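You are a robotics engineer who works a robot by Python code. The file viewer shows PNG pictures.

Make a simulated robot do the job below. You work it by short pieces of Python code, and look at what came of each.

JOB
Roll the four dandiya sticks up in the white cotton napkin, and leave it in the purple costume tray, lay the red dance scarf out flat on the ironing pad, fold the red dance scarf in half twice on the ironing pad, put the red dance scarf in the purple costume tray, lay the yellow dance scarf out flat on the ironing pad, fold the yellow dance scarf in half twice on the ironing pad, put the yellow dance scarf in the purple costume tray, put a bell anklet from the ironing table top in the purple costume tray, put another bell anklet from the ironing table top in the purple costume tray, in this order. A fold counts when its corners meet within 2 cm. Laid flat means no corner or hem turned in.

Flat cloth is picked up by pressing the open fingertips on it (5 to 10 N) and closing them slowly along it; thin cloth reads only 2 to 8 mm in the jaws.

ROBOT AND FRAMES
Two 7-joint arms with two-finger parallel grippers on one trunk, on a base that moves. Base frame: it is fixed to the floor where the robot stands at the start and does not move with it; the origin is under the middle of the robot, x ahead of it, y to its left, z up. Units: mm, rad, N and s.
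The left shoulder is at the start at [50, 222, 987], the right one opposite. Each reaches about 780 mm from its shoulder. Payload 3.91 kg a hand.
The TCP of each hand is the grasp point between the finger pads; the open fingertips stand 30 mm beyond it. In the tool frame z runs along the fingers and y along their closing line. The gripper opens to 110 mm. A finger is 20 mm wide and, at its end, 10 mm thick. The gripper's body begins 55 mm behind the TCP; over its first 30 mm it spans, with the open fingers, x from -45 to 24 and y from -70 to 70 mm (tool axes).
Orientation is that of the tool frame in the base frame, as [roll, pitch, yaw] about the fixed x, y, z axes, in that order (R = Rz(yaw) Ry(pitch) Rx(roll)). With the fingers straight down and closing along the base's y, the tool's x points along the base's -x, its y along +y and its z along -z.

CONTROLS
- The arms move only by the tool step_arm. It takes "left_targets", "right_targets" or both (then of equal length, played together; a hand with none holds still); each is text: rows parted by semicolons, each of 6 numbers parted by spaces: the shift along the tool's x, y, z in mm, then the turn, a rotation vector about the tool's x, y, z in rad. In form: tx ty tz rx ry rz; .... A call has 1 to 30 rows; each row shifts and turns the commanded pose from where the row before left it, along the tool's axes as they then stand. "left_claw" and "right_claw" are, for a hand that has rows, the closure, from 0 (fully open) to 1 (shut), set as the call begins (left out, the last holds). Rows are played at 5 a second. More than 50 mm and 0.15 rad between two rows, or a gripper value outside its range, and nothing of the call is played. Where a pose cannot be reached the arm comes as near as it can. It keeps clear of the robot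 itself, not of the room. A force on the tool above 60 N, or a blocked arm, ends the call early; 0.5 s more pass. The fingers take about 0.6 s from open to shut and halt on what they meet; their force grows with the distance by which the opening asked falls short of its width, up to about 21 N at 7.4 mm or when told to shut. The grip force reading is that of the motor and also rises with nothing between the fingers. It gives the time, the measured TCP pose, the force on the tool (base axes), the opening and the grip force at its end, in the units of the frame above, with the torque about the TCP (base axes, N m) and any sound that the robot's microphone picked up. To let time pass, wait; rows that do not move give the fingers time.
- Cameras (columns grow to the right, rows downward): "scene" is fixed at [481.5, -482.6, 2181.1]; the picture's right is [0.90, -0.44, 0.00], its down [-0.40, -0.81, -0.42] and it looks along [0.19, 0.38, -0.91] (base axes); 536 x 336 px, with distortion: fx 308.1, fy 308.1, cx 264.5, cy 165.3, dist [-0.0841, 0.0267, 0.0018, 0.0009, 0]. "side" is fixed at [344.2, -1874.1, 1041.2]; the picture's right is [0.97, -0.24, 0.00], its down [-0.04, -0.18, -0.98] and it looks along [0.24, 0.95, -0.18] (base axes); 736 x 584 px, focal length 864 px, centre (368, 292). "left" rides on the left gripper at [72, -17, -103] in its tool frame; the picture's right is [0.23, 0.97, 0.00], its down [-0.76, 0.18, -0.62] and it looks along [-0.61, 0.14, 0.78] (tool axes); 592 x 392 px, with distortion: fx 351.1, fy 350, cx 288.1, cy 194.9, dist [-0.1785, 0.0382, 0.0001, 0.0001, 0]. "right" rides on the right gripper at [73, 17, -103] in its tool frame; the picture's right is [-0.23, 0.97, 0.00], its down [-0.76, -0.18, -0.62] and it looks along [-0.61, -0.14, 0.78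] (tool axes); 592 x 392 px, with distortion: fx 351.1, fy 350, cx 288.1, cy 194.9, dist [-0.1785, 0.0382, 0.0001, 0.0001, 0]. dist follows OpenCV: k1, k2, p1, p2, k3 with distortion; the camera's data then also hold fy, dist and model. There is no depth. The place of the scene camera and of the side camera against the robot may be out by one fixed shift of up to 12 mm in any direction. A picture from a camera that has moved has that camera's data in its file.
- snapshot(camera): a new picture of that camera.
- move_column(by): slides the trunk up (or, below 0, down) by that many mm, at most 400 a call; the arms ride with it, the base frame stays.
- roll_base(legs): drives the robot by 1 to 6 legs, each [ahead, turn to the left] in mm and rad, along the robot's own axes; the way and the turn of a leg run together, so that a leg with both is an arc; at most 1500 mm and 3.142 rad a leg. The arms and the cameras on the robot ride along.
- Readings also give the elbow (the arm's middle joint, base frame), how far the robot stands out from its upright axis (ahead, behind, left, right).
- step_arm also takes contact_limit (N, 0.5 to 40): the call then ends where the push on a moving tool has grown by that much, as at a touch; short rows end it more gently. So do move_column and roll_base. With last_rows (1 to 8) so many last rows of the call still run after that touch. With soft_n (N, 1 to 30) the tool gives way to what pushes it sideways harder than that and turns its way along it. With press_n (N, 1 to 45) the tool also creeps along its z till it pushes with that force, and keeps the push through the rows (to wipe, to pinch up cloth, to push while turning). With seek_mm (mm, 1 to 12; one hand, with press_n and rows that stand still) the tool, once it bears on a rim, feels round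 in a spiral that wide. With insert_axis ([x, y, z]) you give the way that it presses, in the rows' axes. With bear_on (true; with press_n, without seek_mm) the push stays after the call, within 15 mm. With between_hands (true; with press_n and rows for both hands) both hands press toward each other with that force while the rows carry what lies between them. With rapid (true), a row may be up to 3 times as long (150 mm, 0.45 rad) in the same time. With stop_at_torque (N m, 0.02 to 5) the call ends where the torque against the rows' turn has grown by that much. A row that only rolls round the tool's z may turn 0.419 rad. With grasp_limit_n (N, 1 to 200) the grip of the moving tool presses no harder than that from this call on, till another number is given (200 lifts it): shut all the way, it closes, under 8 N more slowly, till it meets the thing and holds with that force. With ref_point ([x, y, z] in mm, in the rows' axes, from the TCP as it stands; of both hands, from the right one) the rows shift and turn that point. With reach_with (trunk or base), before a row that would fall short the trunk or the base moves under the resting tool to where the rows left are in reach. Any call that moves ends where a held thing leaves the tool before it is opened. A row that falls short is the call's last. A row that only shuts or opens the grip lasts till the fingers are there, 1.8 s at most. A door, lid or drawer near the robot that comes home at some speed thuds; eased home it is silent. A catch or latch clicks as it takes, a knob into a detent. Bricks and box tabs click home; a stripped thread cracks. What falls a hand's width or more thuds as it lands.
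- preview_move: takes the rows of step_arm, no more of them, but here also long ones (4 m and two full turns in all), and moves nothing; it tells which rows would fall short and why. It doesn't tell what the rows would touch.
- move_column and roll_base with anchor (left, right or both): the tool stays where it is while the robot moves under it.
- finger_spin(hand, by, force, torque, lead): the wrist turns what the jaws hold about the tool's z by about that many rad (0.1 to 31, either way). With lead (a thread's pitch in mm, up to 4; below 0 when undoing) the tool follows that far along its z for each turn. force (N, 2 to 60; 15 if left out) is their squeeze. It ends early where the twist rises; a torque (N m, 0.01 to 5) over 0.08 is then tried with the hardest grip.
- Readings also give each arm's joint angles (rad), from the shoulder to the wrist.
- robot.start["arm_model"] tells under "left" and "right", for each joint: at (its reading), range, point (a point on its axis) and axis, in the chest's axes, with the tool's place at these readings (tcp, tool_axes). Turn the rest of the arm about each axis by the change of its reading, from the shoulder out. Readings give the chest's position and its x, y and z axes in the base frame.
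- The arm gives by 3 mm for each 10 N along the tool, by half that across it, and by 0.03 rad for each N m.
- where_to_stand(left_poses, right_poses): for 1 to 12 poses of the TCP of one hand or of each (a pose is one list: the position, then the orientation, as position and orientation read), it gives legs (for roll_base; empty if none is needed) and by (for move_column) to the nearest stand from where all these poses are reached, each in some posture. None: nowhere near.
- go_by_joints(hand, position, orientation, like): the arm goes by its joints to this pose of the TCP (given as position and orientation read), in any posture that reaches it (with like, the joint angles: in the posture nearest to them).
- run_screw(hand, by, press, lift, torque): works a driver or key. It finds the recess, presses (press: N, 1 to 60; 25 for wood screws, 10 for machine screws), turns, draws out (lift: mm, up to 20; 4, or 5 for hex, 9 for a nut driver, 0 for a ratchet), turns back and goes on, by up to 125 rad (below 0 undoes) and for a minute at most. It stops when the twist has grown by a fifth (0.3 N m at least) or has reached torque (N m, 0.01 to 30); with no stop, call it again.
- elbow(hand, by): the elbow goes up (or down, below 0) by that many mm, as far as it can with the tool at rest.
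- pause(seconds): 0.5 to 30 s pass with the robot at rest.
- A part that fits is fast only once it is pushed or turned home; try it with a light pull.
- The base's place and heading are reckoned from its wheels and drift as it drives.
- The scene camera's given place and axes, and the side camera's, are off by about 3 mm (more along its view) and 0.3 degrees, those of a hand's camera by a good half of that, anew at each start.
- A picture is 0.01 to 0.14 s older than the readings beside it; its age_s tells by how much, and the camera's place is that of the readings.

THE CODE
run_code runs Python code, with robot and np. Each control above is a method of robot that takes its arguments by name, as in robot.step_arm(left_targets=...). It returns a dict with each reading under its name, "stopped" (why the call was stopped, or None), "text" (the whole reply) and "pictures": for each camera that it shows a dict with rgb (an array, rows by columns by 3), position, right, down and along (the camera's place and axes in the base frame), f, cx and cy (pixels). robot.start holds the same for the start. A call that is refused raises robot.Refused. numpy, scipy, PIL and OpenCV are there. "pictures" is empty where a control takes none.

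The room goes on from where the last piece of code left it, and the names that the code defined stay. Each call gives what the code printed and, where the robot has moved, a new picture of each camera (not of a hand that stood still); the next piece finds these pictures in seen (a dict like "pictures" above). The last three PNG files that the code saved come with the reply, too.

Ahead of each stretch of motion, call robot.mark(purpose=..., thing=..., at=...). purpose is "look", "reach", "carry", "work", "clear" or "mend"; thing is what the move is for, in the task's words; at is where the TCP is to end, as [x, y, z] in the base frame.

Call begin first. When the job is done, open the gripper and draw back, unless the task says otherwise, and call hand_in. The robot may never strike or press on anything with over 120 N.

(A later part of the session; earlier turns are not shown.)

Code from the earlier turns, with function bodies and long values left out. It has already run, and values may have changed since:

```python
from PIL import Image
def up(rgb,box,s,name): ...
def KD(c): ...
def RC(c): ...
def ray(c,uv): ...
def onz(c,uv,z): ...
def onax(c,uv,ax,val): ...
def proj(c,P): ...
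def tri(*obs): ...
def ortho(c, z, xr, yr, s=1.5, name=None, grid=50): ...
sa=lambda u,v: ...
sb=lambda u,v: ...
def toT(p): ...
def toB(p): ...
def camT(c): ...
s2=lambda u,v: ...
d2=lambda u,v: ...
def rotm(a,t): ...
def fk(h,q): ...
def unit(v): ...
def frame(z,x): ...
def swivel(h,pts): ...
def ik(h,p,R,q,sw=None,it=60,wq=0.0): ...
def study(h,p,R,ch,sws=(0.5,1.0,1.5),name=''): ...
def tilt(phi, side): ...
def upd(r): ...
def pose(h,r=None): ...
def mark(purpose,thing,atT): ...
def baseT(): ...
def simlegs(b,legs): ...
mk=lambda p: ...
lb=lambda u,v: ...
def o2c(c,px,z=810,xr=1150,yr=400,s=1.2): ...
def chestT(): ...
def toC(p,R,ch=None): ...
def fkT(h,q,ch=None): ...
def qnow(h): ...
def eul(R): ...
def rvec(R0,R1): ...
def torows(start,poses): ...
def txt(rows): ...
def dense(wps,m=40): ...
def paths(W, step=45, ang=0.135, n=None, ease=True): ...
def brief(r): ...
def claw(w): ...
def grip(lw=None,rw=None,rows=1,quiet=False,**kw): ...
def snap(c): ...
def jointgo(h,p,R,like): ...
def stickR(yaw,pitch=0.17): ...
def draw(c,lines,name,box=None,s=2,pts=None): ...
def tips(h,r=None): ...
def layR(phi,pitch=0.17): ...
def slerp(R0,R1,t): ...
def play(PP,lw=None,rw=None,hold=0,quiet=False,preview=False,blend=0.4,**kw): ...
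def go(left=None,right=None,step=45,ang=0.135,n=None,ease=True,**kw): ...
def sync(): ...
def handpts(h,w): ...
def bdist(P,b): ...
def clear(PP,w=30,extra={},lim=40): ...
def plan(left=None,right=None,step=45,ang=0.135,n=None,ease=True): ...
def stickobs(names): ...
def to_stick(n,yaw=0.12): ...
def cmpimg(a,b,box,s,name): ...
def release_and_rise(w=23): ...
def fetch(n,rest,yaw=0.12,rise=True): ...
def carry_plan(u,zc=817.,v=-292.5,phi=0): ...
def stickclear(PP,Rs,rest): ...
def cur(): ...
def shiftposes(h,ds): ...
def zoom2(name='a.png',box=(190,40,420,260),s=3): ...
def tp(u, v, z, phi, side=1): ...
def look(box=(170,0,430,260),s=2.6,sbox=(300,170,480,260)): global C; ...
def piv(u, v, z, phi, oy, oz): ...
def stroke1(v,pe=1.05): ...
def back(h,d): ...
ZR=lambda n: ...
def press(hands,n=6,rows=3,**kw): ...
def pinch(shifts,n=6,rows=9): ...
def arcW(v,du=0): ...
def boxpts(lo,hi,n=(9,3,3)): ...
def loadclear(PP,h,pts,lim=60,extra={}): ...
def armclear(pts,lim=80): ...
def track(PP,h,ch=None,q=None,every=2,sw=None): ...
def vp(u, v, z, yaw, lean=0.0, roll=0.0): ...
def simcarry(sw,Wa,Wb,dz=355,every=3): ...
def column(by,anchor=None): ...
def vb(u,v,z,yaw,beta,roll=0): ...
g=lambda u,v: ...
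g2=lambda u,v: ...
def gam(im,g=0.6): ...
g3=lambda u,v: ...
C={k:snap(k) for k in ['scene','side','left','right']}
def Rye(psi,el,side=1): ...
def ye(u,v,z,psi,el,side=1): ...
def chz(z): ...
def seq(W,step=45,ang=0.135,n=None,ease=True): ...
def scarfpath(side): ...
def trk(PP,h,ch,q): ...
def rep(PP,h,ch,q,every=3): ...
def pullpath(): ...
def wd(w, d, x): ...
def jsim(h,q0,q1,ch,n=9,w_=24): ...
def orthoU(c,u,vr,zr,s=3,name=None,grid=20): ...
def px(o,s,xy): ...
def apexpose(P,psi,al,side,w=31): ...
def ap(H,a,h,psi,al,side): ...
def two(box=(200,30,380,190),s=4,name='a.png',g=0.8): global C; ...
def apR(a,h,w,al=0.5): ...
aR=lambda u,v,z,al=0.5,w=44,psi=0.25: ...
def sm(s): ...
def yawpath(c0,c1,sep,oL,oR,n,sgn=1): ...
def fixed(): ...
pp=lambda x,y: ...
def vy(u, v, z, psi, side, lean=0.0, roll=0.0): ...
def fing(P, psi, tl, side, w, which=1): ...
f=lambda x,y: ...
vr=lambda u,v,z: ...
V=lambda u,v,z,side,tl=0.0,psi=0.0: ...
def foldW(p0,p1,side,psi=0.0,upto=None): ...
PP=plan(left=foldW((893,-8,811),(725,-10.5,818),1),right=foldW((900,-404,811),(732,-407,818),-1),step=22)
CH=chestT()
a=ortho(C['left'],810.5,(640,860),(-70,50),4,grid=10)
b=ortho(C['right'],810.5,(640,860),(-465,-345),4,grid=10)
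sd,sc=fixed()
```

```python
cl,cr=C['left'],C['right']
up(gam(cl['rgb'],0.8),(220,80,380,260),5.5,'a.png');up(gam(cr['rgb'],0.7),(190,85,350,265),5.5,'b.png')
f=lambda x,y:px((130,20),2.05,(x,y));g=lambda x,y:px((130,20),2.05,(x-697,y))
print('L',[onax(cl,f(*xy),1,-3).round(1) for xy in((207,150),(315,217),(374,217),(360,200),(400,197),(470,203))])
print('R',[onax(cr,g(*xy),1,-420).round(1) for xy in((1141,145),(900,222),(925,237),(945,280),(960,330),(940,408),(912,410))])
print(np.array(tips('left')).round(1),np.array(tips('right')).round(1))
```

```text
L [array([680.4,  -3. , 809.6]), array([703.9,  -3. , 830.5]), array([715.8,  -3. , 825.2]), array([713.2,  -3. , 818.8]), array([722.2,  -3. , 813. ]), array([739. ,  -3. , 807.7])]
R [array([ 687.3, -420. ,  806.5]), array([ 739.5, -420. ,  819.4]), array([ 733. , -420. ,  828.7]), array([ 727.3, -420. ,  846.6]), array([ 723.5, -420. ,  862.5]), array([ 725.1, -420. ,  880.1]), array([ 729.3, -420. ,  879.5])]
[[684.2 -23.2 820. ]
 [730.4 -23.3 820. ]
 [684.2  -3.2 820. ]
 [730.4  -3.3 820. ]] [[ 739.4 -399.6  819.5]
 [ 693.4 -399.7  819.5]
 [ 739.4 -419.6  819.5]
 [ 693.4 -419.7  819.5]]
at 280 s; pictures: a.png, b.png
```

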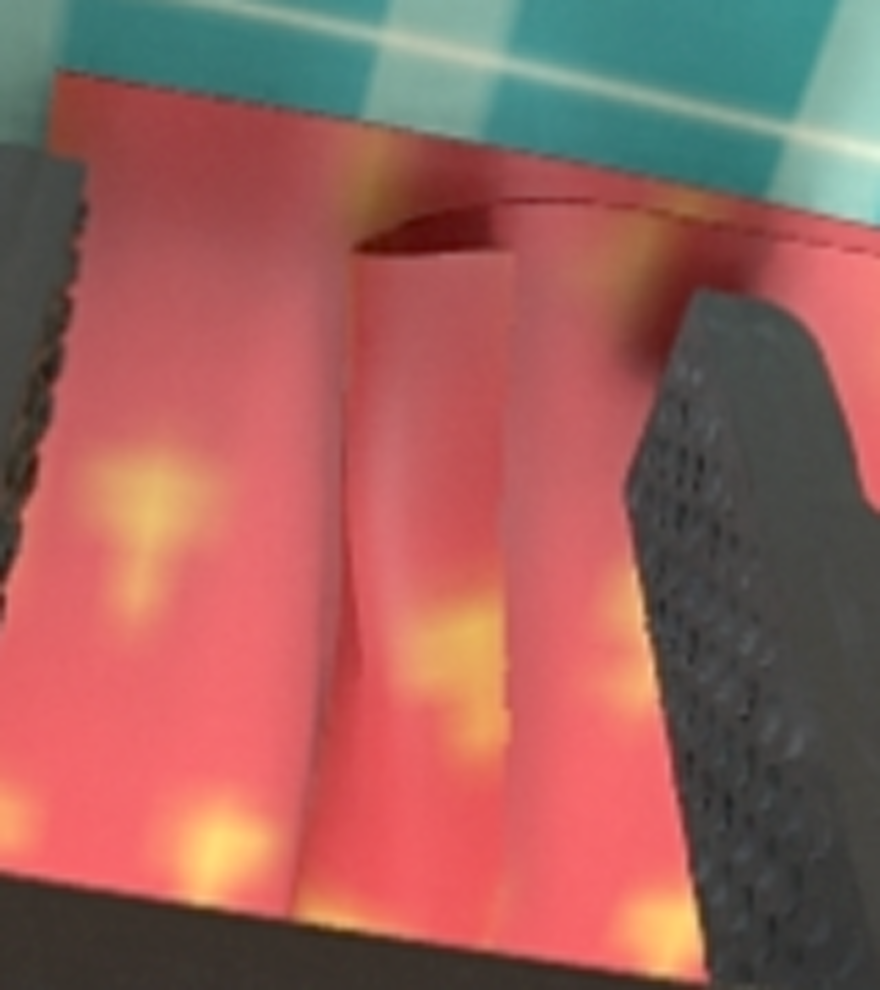

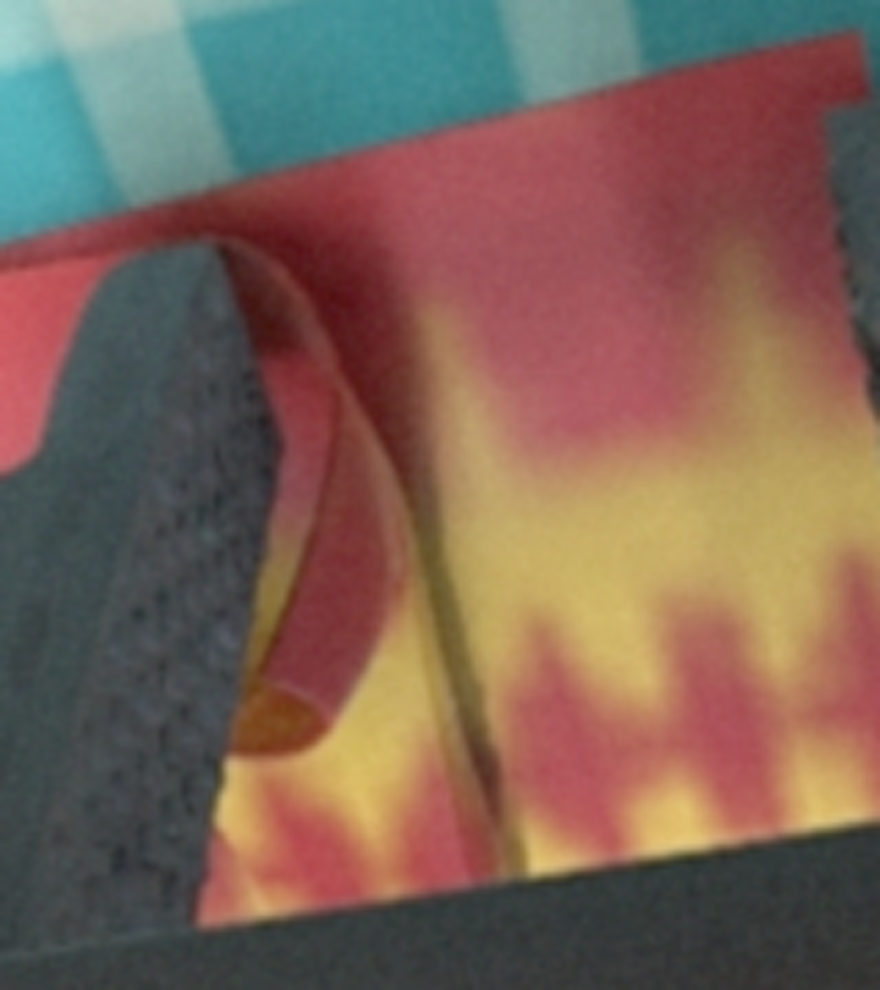

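```python
Lp=lambda u,v,z,tl,side,w=40: fing((u,v,z),0,tl,side,w,1)
mark('mend','red dance scarf',(760,-80,860))
PP=plan(left=[Lp(745,-16,826,0.3,1),Lp(765,-80,824,0.55,1)],right=[Lp(757,-408,828,0.3,-1),Lp(777,-340,824,0.55,-1)],step=30)
CH=chestT();rep(PP,'right',CH,qnow('right'),12);rep(PP,'left',CH,qnow('left'),12);clear(PP,40)
pv_=play(PP,preview=True)
if 'every row' in pv_['text']:
    r=play(PP,lw=40,rw=40)
    two((130,10,470,260),2.05,'c.png')
    sd,sc=fixed();up(gam(sd['rgb'],0.8),(280,195,420,255),8.5,'b.png')
    a=ortho(C['left'],815,(670,830),(-130,20),4,grid=10);b=ortho(C['right'],815,(670,830),(-440,-290),4,grid=10);Image.fromarray(np.hstack([a,b])).save('a.png')
```

```text
r 0 [ 722. -409.  823.] [1.42, 0.73, -1.6, 1.93, 1.49, -1.52, -0.39] e0 el [ 614. -668. 1070.] wr [ 740. -410. 1043.] {'ironh': 42}
r 5 [ 760. -340.  834.] [1.4, 0.27, -1.58, 1.14, 1.87, -1.81, -0.68] e0 el [ 673. -544. 1058.] wr [ 875. -340. 1022.] {'ironh': 48}
l 0 [713. -14. 823.] [1.71, 1.05, -1.96, 2.04, 1.58, -1.34, -0.57] e0 el [ 568.  211. 1122.] wr [ 731.  -14. 1042.] {}
l 5 [748. -80. 834.] [1.6, 0.58, -1.91, 1.39, 2.05, -1.65, -0.8] e0 el [ 660.  107. 1108.] wr [ 863.  -80. 1022.] {}
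left 6 rows, near: {'table': (13, 0)}
right 6 rows, near: {'table': (13, 5)}
hands apart 170.0
6 rows: every row is in reach
t=281.2 stop=None
 l p[763.8 -80.1 859. ] z[-0.52, -0.0, -0.85] x[-0.0, 1.0, -0.0] F[ 1.6  0.5 -0.2] w40.2 g0.1 q[1.59, 0.57, -1.9, 1.38, 2.04, -1.65, -0.8] el[ 660.3  105.8 1108. ]
 r p[ 775.7 -339.9  859.6] z[-0.52, 0.0, -0.85] x[-0.0, -1.0, 0.0] F[-2.8 -0.2 -0.8] w40.0 g0.0 q[1.39, 0.26, -1.57, 1.14, 1.85, -1.82, -0.69] el[ 673.3 -543.6 1057. ]
 chest z 1110 left joints allow a turn about the tool's z of: [2.269, -4.014] | right joints allow a turn about the tool's z of: [3.84, -2.269]
at 281 s; pictures: scene, right, left, side, c.png, b.png, a.png
```

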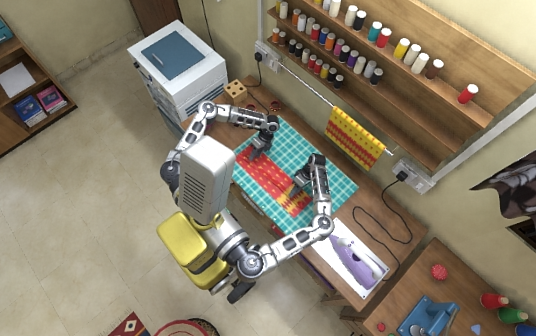

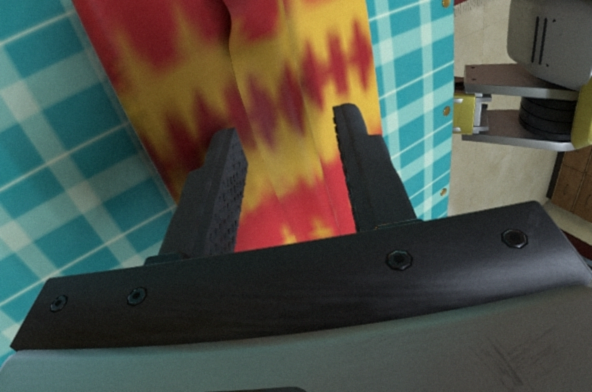

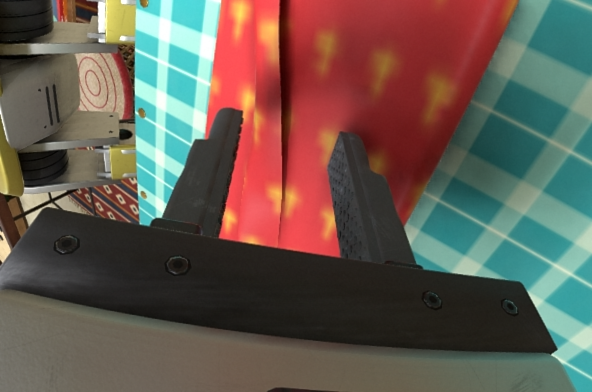

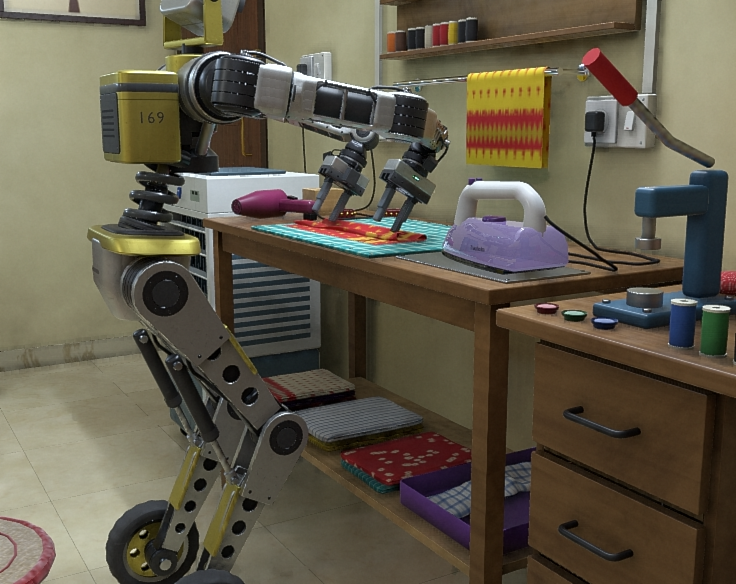

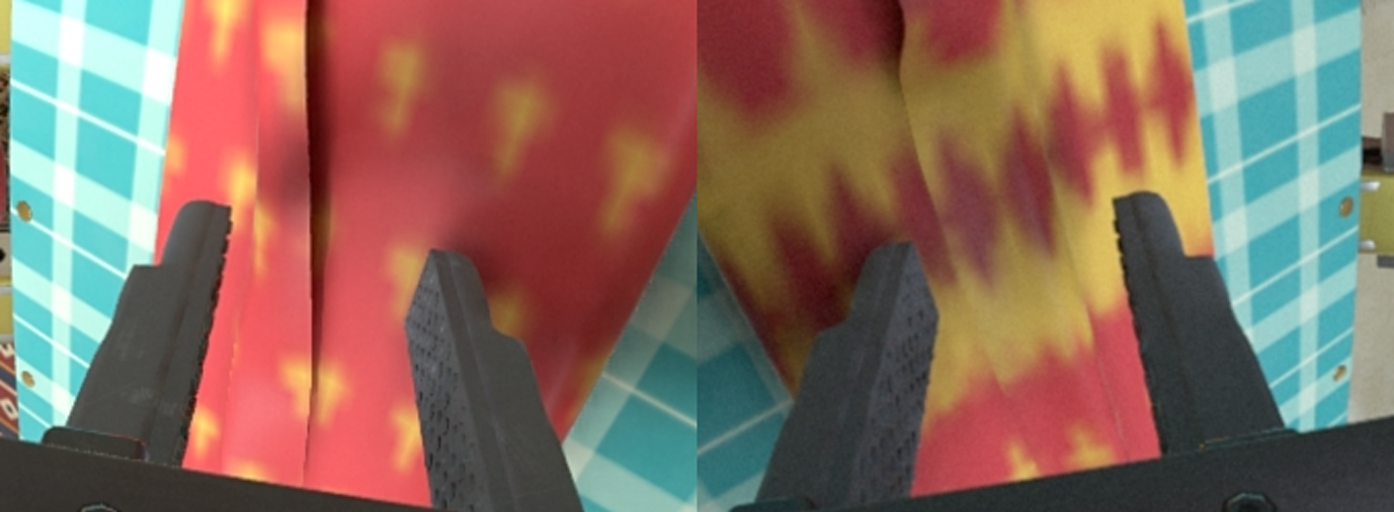

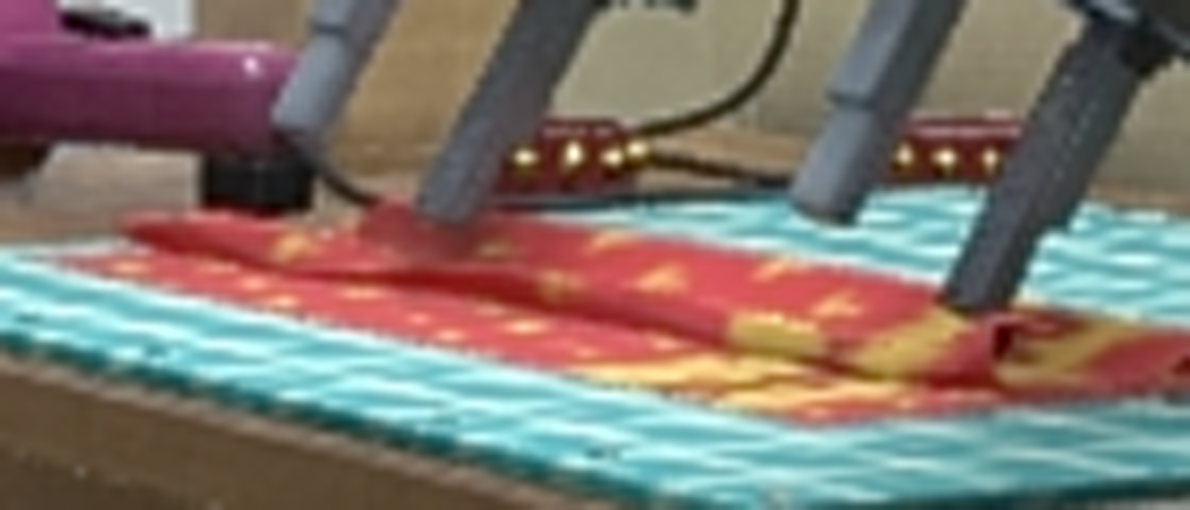

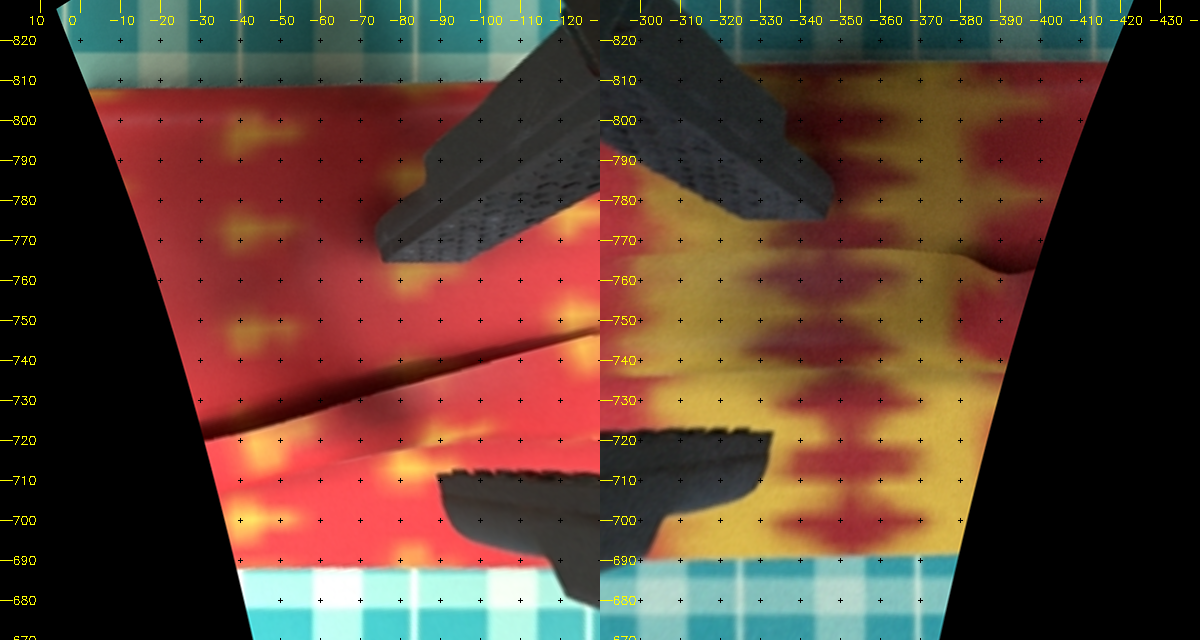

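```python
CLa,CRa=C['left'],C['right']
PP=plan(left=[Lp(742,-42,819,0.42,1)],right=[Lp(779,-402,823,0.42,-1)],step=25)
r=play(PP,quiet=True)
two((190,20,420,240),3,'c.png')
sd,sc=fixed();up(gam(sd['rgb'],0.8),(280,195,440,255),7.5,'b.png')
a=ortho(C['left'],815,(670,830),(-130,20),4,grid=10);b=ortho(C['right'],815,(670,830),(-440,-290),4,grid=10);Image.fromarray(np.hstack([a,b])).save('a.png')
print(C['left']['position'],C['right']['position'],CLa['position'],CRa['position'])
```

```text
[764.7  30.9 955. ] [ 799.4 -474.5  959.8] [804.6  -7.8 955.3] [ 814.8 -412.3  956.9]
at 282 s; pictures: scene, right, left, side, c.png, b.png, a.png
```

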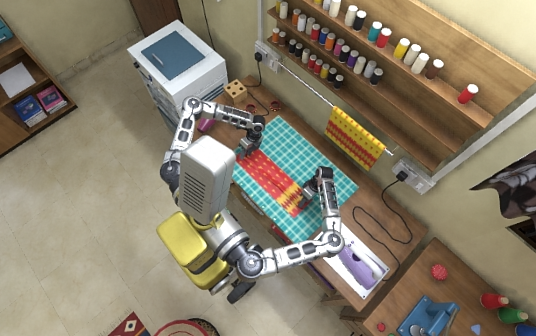

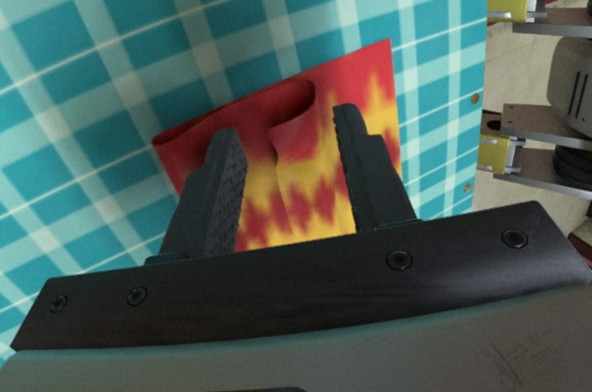

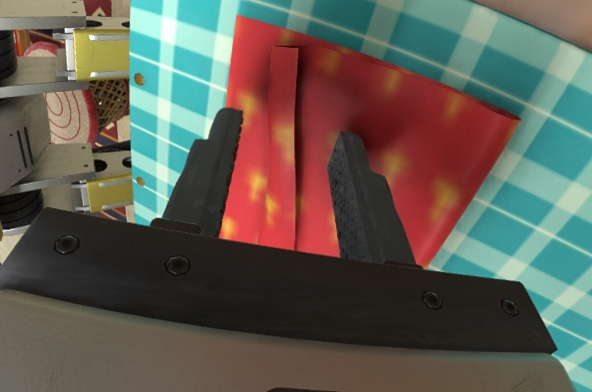

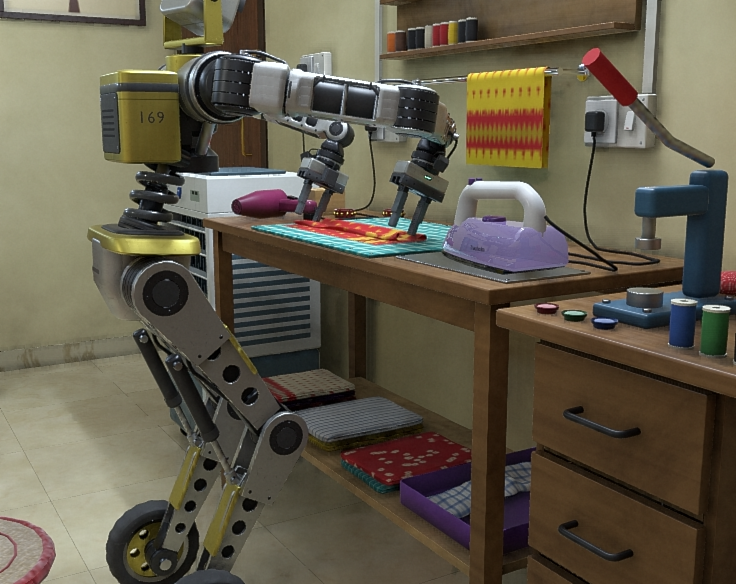

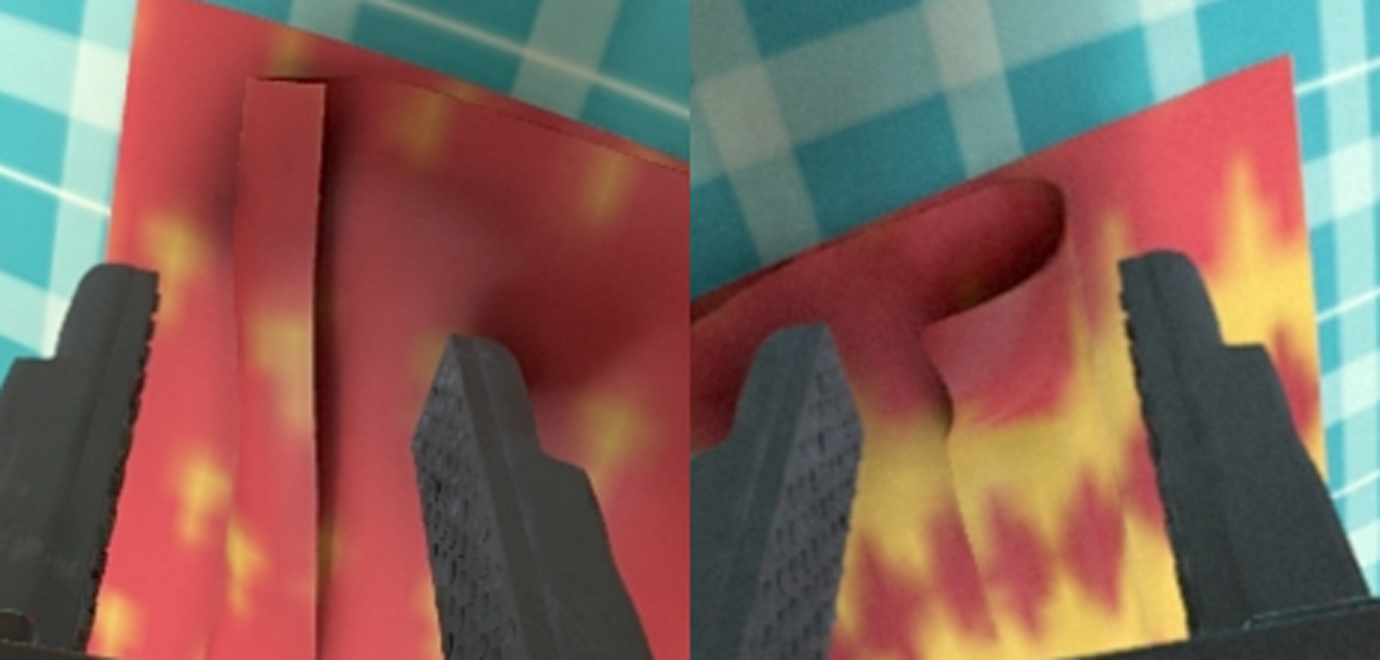

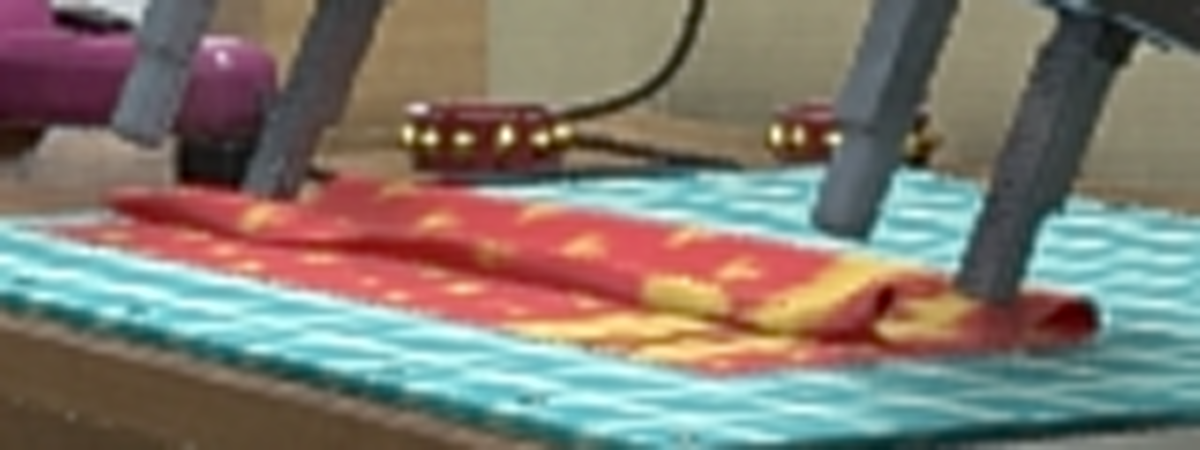

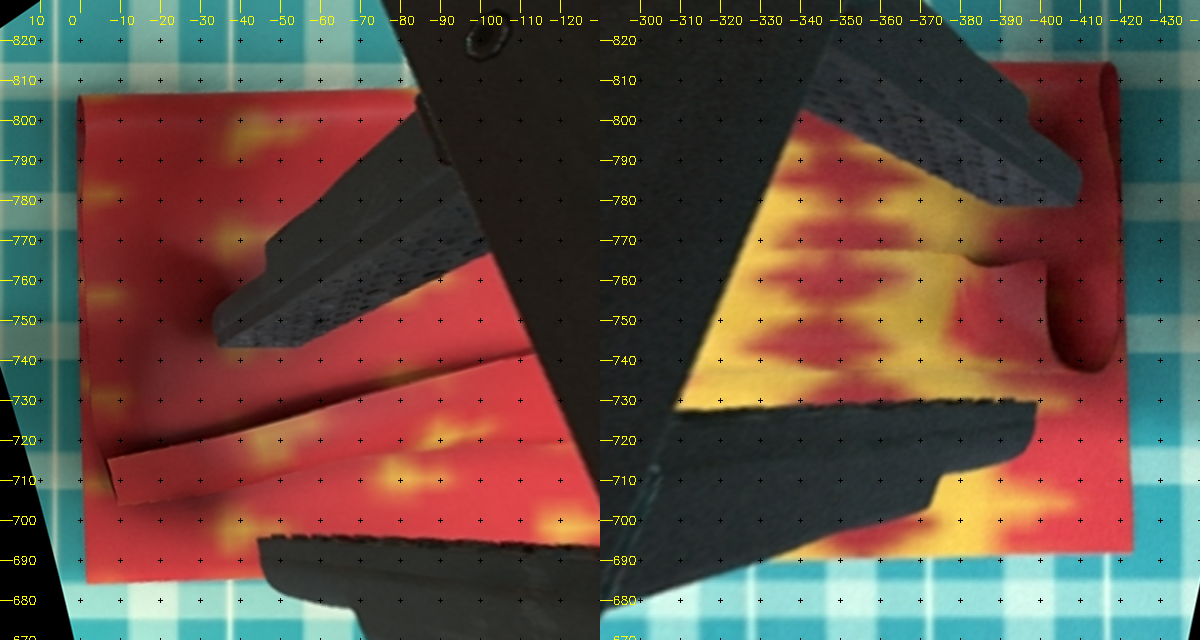

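```python
mark('mend','red dance scarf',(700,-18,866))
WL=[Lp(728,-19,816.3,0.27,1),Lp(718,-18,816.2,0.27,1),Lp(714.5,-18,823,0.27,1),Lp(709,-18,831,0.27,1)]
WR=[Lp(773,-405,818,0.42,-1),Lp(762,-405,817.5,0.42,-1),Lp(751,-405,821,0.4,-1),Lp(740,-406,827,0.36,-1)]
r=go(left=WL,right=WR,step=7)
two((190,20,420,240),3,'c.png')
sd,sc=fixed();up(gam(sd['rgb'],0.8),(280,195,440,255),7.5,'b.png')
```

```text
t=285.1 stop=None
 l p[697.9 -18.3 864.7] z[-0.27, 0.0, -0.96] x[0.0, 1.0, 0.0] F[ 0.8 -1.7 -1.9] w40.2 g0.1 q[1.68, 1.0, -1.94, 1.97, 1.74, -1.45, -0.62] el[ 580.1  201.5 1127. ]
 r p[ 732.1 -405.8  861.7] z[-0.35, -0.0, -0.94] x[-0.0, -1.0, 0.0] F[-0.6 -0.5 -0.7] w40.0 g0.2 q[1.4, 0.62, -1.58, 1.66, 1.72, -1.66, -0.55] el[ 633.5 -639.3 1071. ]
 chest z 1115 left joints allow a turn about the tool's z of: [2.269, -3.665] | right joints allow a turn about the tool's z of: [3.84, -2.443]
at 285 s; pictures: scene, right, left, side, c.png, b.png
```

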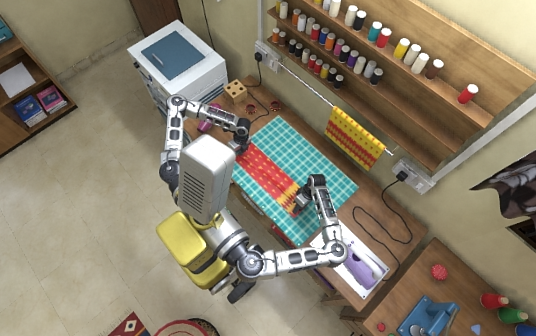

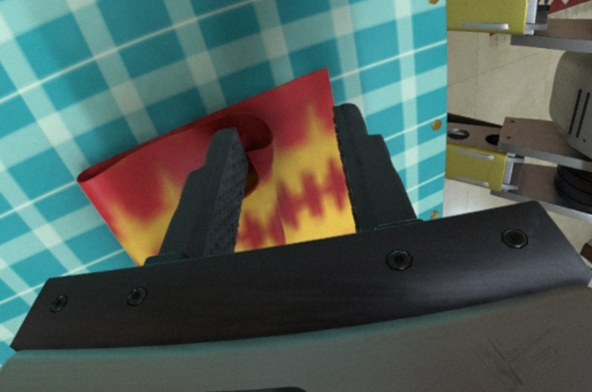

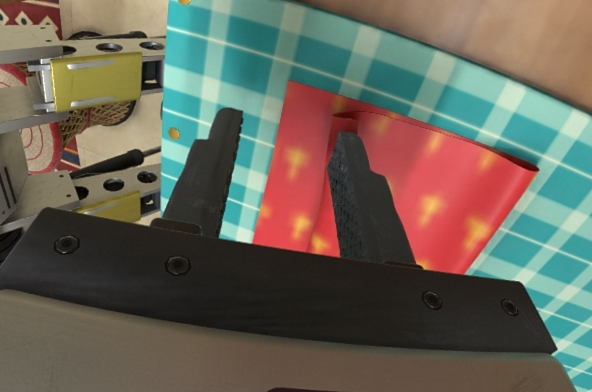

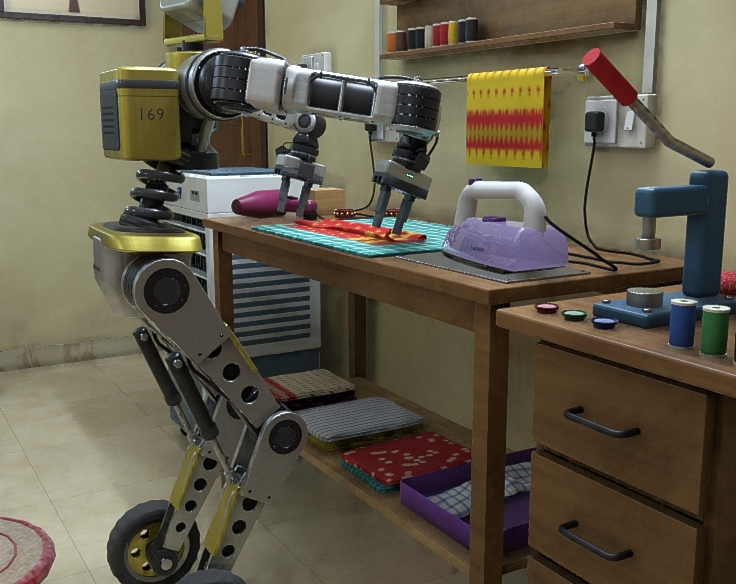

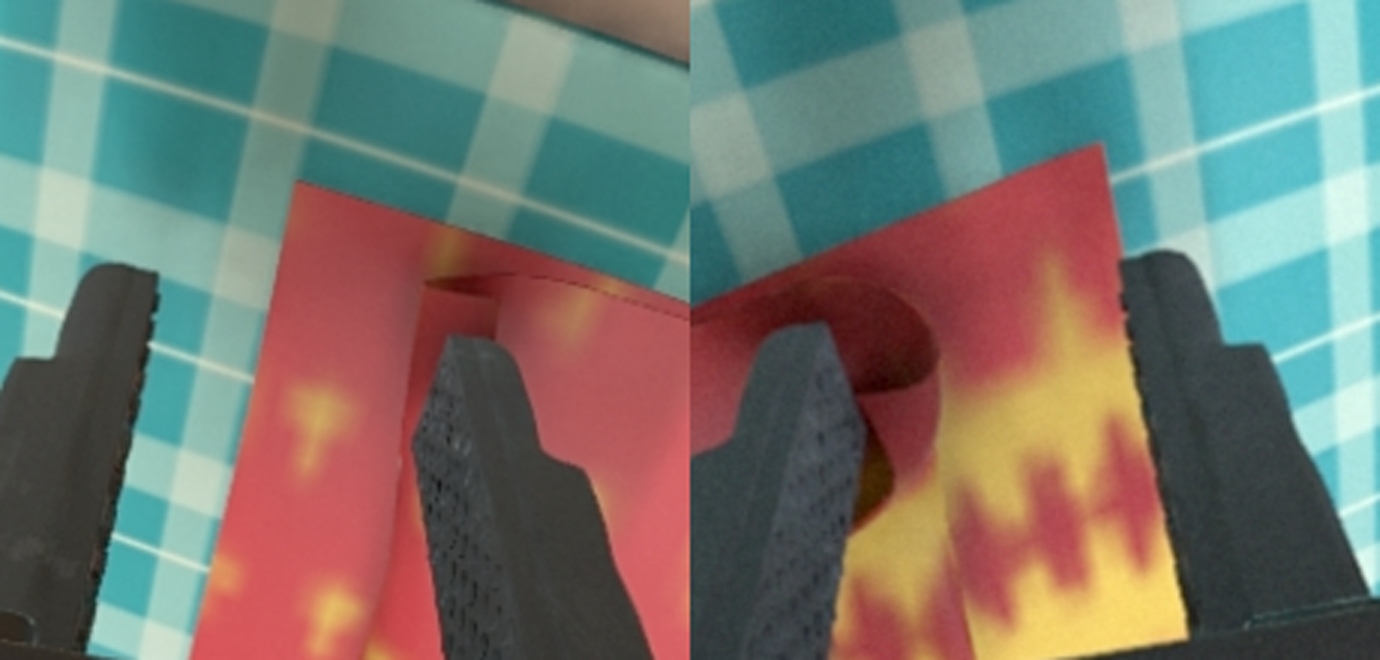

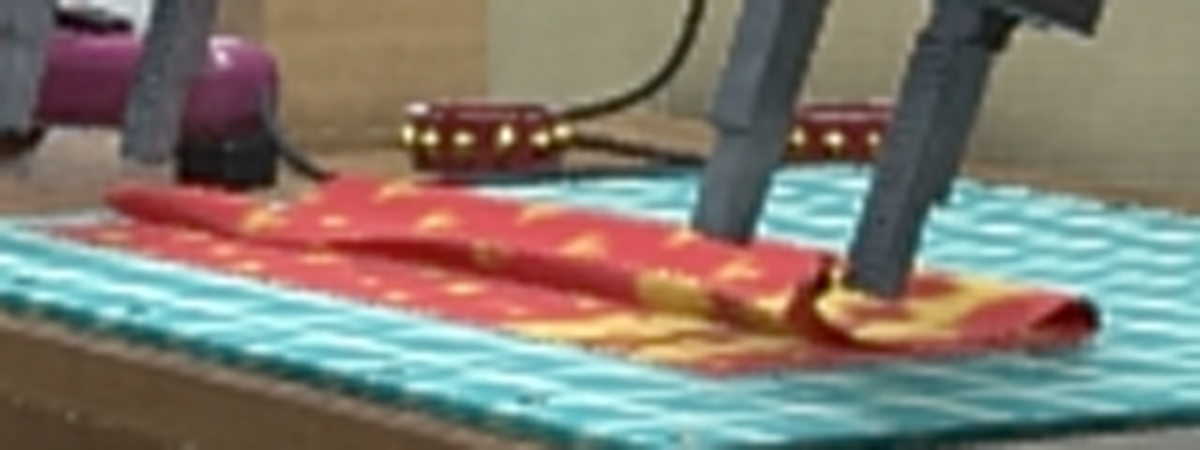

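```python
WR=[Lp(730,-407,828,0.32,-1),Lp(721,-408,824,0.25,-1),Lp(712,-409,819,0.15,-1),Lp(697,-410,817.5,0.08,-1)]
WL=[Lp(725,-50,845,0.27,1),Lp(750,-110,845,0.27,1),Lp(770,-170,842,0.27,1),Lp(780,-215,838,0.27,1)]
PP=plan(left=WL,right=WR,n=8);clear(PP,40)
r=play(PP)
two((190,20,420,240),3,'c.png')
sd,sc=fixed();up(gam(sd['rgb'],0.8),(280,195,440,255),7.5,'b.png')
a=ortho(C['left'],815,(670,830),(-330,-180),4,grid=10);b=ortho(C['right'],815,(670,830),(-440,-290),4,grid=10);Image.fromarray(np.hstack([a,b])).save('a.png')
```

```text
left 8 rows, near: {'table': (30, 7)}
right 8 rows, near: {'table': (10, 7)}
hands apart 119.0
t=287.4 stop=None
 l p[ 769.4 -214.8  871.8] z[-0.27, 0.0, -0.96] x[-0.0, 1.0, 0.0] F[-0.7 -0.2  0.4] w40.2 g0.0 q[1.61, 0.31, -1.82, 1.45, 1.88, -1.46, -0.46] el[ 688.4   31.8 1121. ]
 r p[ 679.5 -409.9  848.6] z[-0.08, -0.0, -1.0] x[-0.0, -1.0, 0.0] F[-1.8  0.  -0.4] w40.0 g0.0 q[1.37, 0.79, -1.62, 2.1, 1.42, -1.5, -0.27] el[ 600.4 -680.6 1069. ]
 chest z 1116 left joints allow a turn about the tool's z of: [2.443, -3.84] | right joints allow a turn about the tool's z of: [3.316, -2.618]
at 288 s; pictures: scene, right, left, side, c.png, b.png, a.png
```

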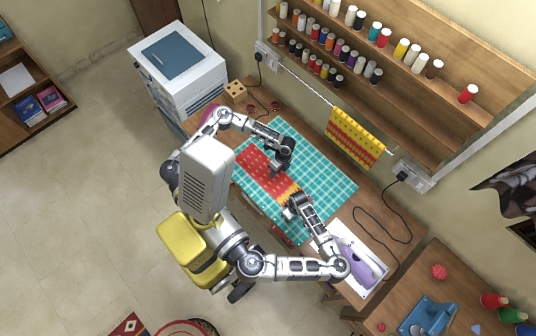

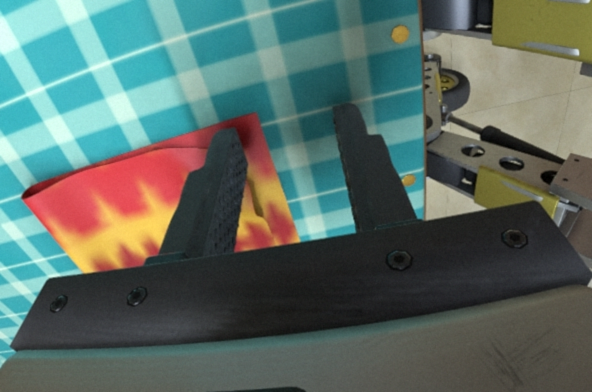

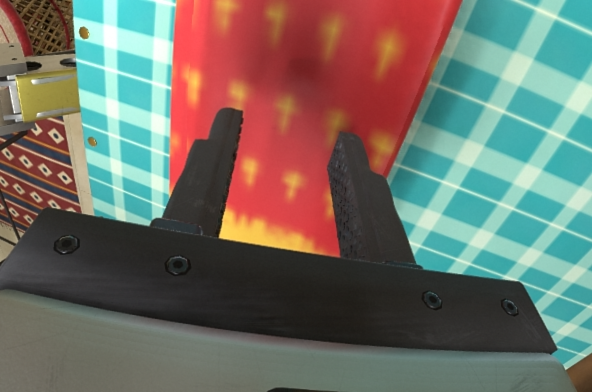

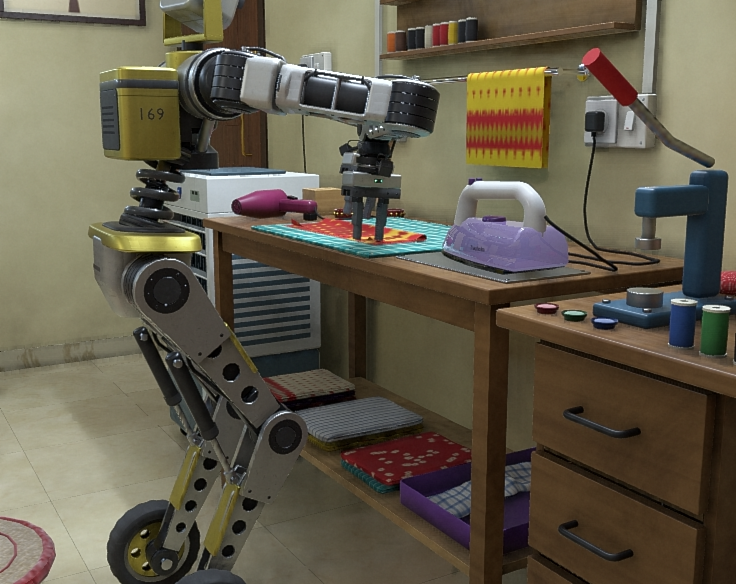

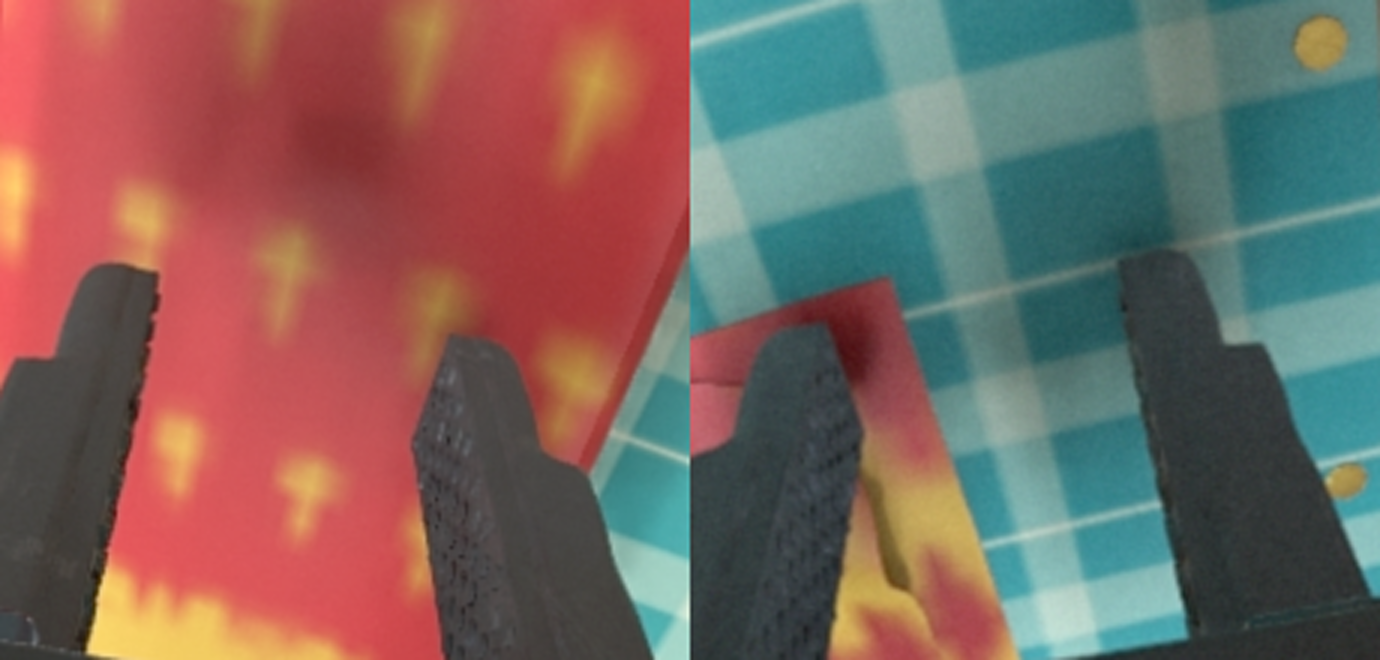

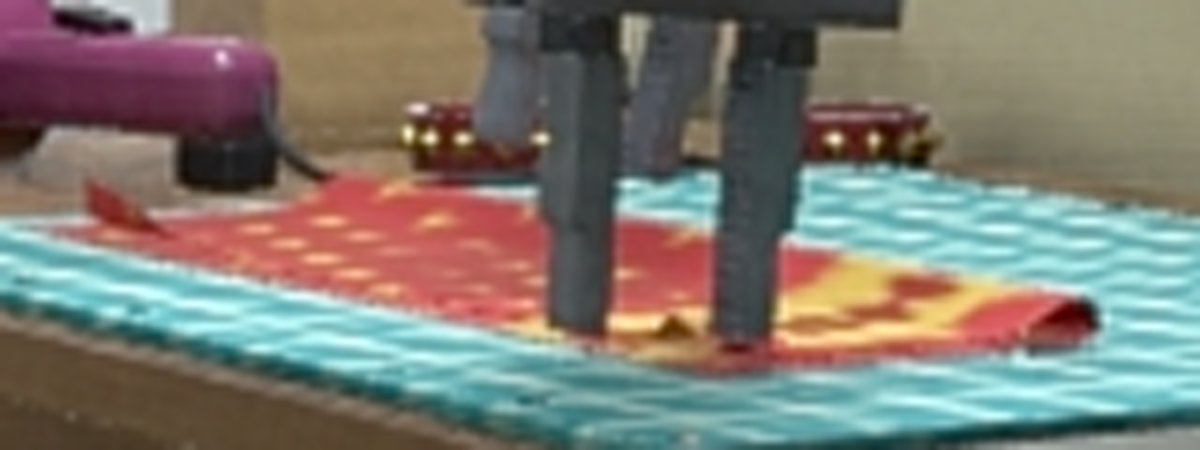

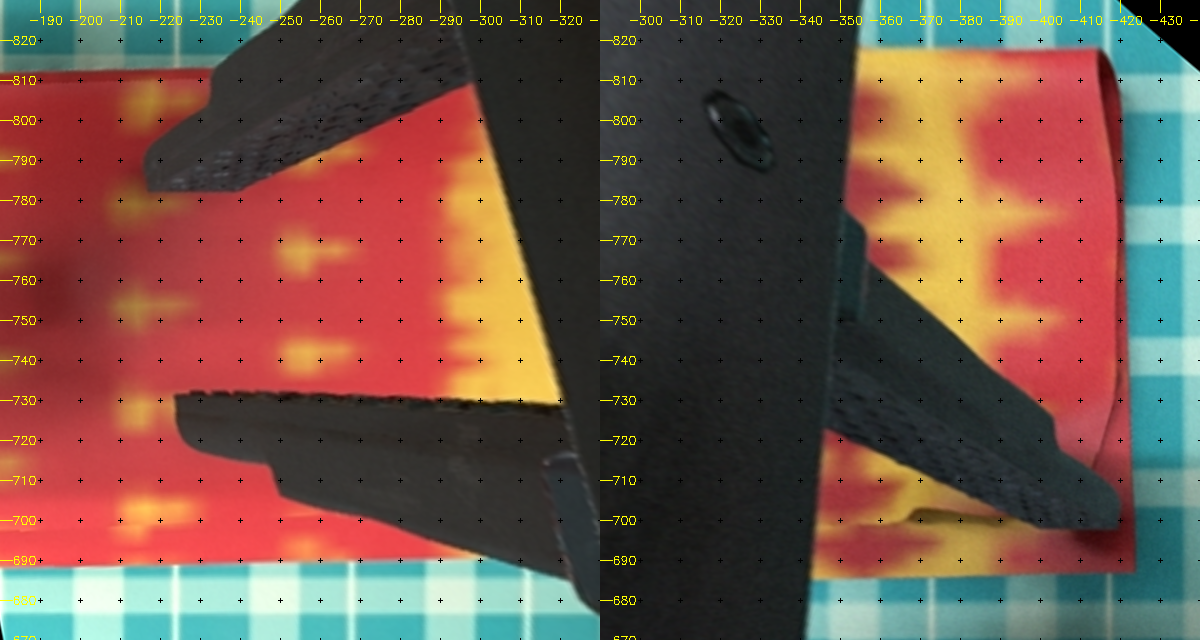

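```python
mark('work','red dance scarf',(671,-418,843))
PP=plan(left=[Lp(755,-90,845,0.2,1),Lp(730,-14,822,0.1,1)],right=[Lp(697,-410,816,0.08,-1),Lp(697,-410,813.5,0.08,-1)],step=40)
r=play(PP,quiet=True)
r=press(['right'],2.5,rows=2);brief(r)
r=play({'right':shiftposes('right',[np.array([-9,-8,0])*(i+1)/3 for i in range(3)])},press_n=2.5)
two((190,20,420,240),3,'c.png')
sd,sc=fixed();up(gam(sd['rgb'],0.8),(280,195,440,255),7.5,'b.png')
a=ortho(C['left'],812,(660,830),(-110,40),4,grid=10);b=ortho(C['right'],812,(660,830),(-450,-300),4,grid=10);Image.fromarray(np.hstack([a,b])).save('a.png')
```

```text
t=290.0 stop=None
 l p[713.1 -13.9 853.4] z[-0.1, -0.0, -0.99] x[0.0, 1.0, -0.0] F[-0.6 -2.1  0.5] w40.2 g0.0 q[1.7, 1.04, -1.95, 2.03, 1.6, -1.36, -0.59] el[ 568.1  210.3 1119.9]
 r p[ 679.6 -410.3  842.8] z[-0.08, -0.0, -1.0] x[-0.0, -1.0, 0.0] F[-1.7  0.1  0.5] w40.0 g0.0 q[1.37, 0.79, -1.62, 2.1, 1.43, -1.51, -0.27] el[ 600.4 -680.6 1062. ]
 chest z 1107 right joints allow a turn about the tool's z of: [3.316, -2.618]
t=291.1 stop=None
 l p[713.1 -13.9 853.4] z[-0.1, -0.0, -0.99] x[0.0, 1.0, -0.0] F[-0.7 -2.2  0.5] w40.2 g0.0 q[1.7, 1.04, -1.95, 2.03, 1.6, -1.36, -0.59] el[ 568.1  210.3 1119.9]
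 r p[ 670.4 -417.6  842.3] z[-0.08, -0.0, -1.0] x[-0.0, -1.0, 0.0] F[-0.2  2.   2.3] w40.2 g0.2 q[1.36, 0.83, -1.62, 2.15, 1.42, -1.5, -0.27] el[ 592.8 -688.7 1062. ]
 chest z 1107 right joints allow a turn about the tool's z of: [3.316, -2.618]
at 291 s; pictures: scene, right, left, side, c.png, b.png, a.png
```

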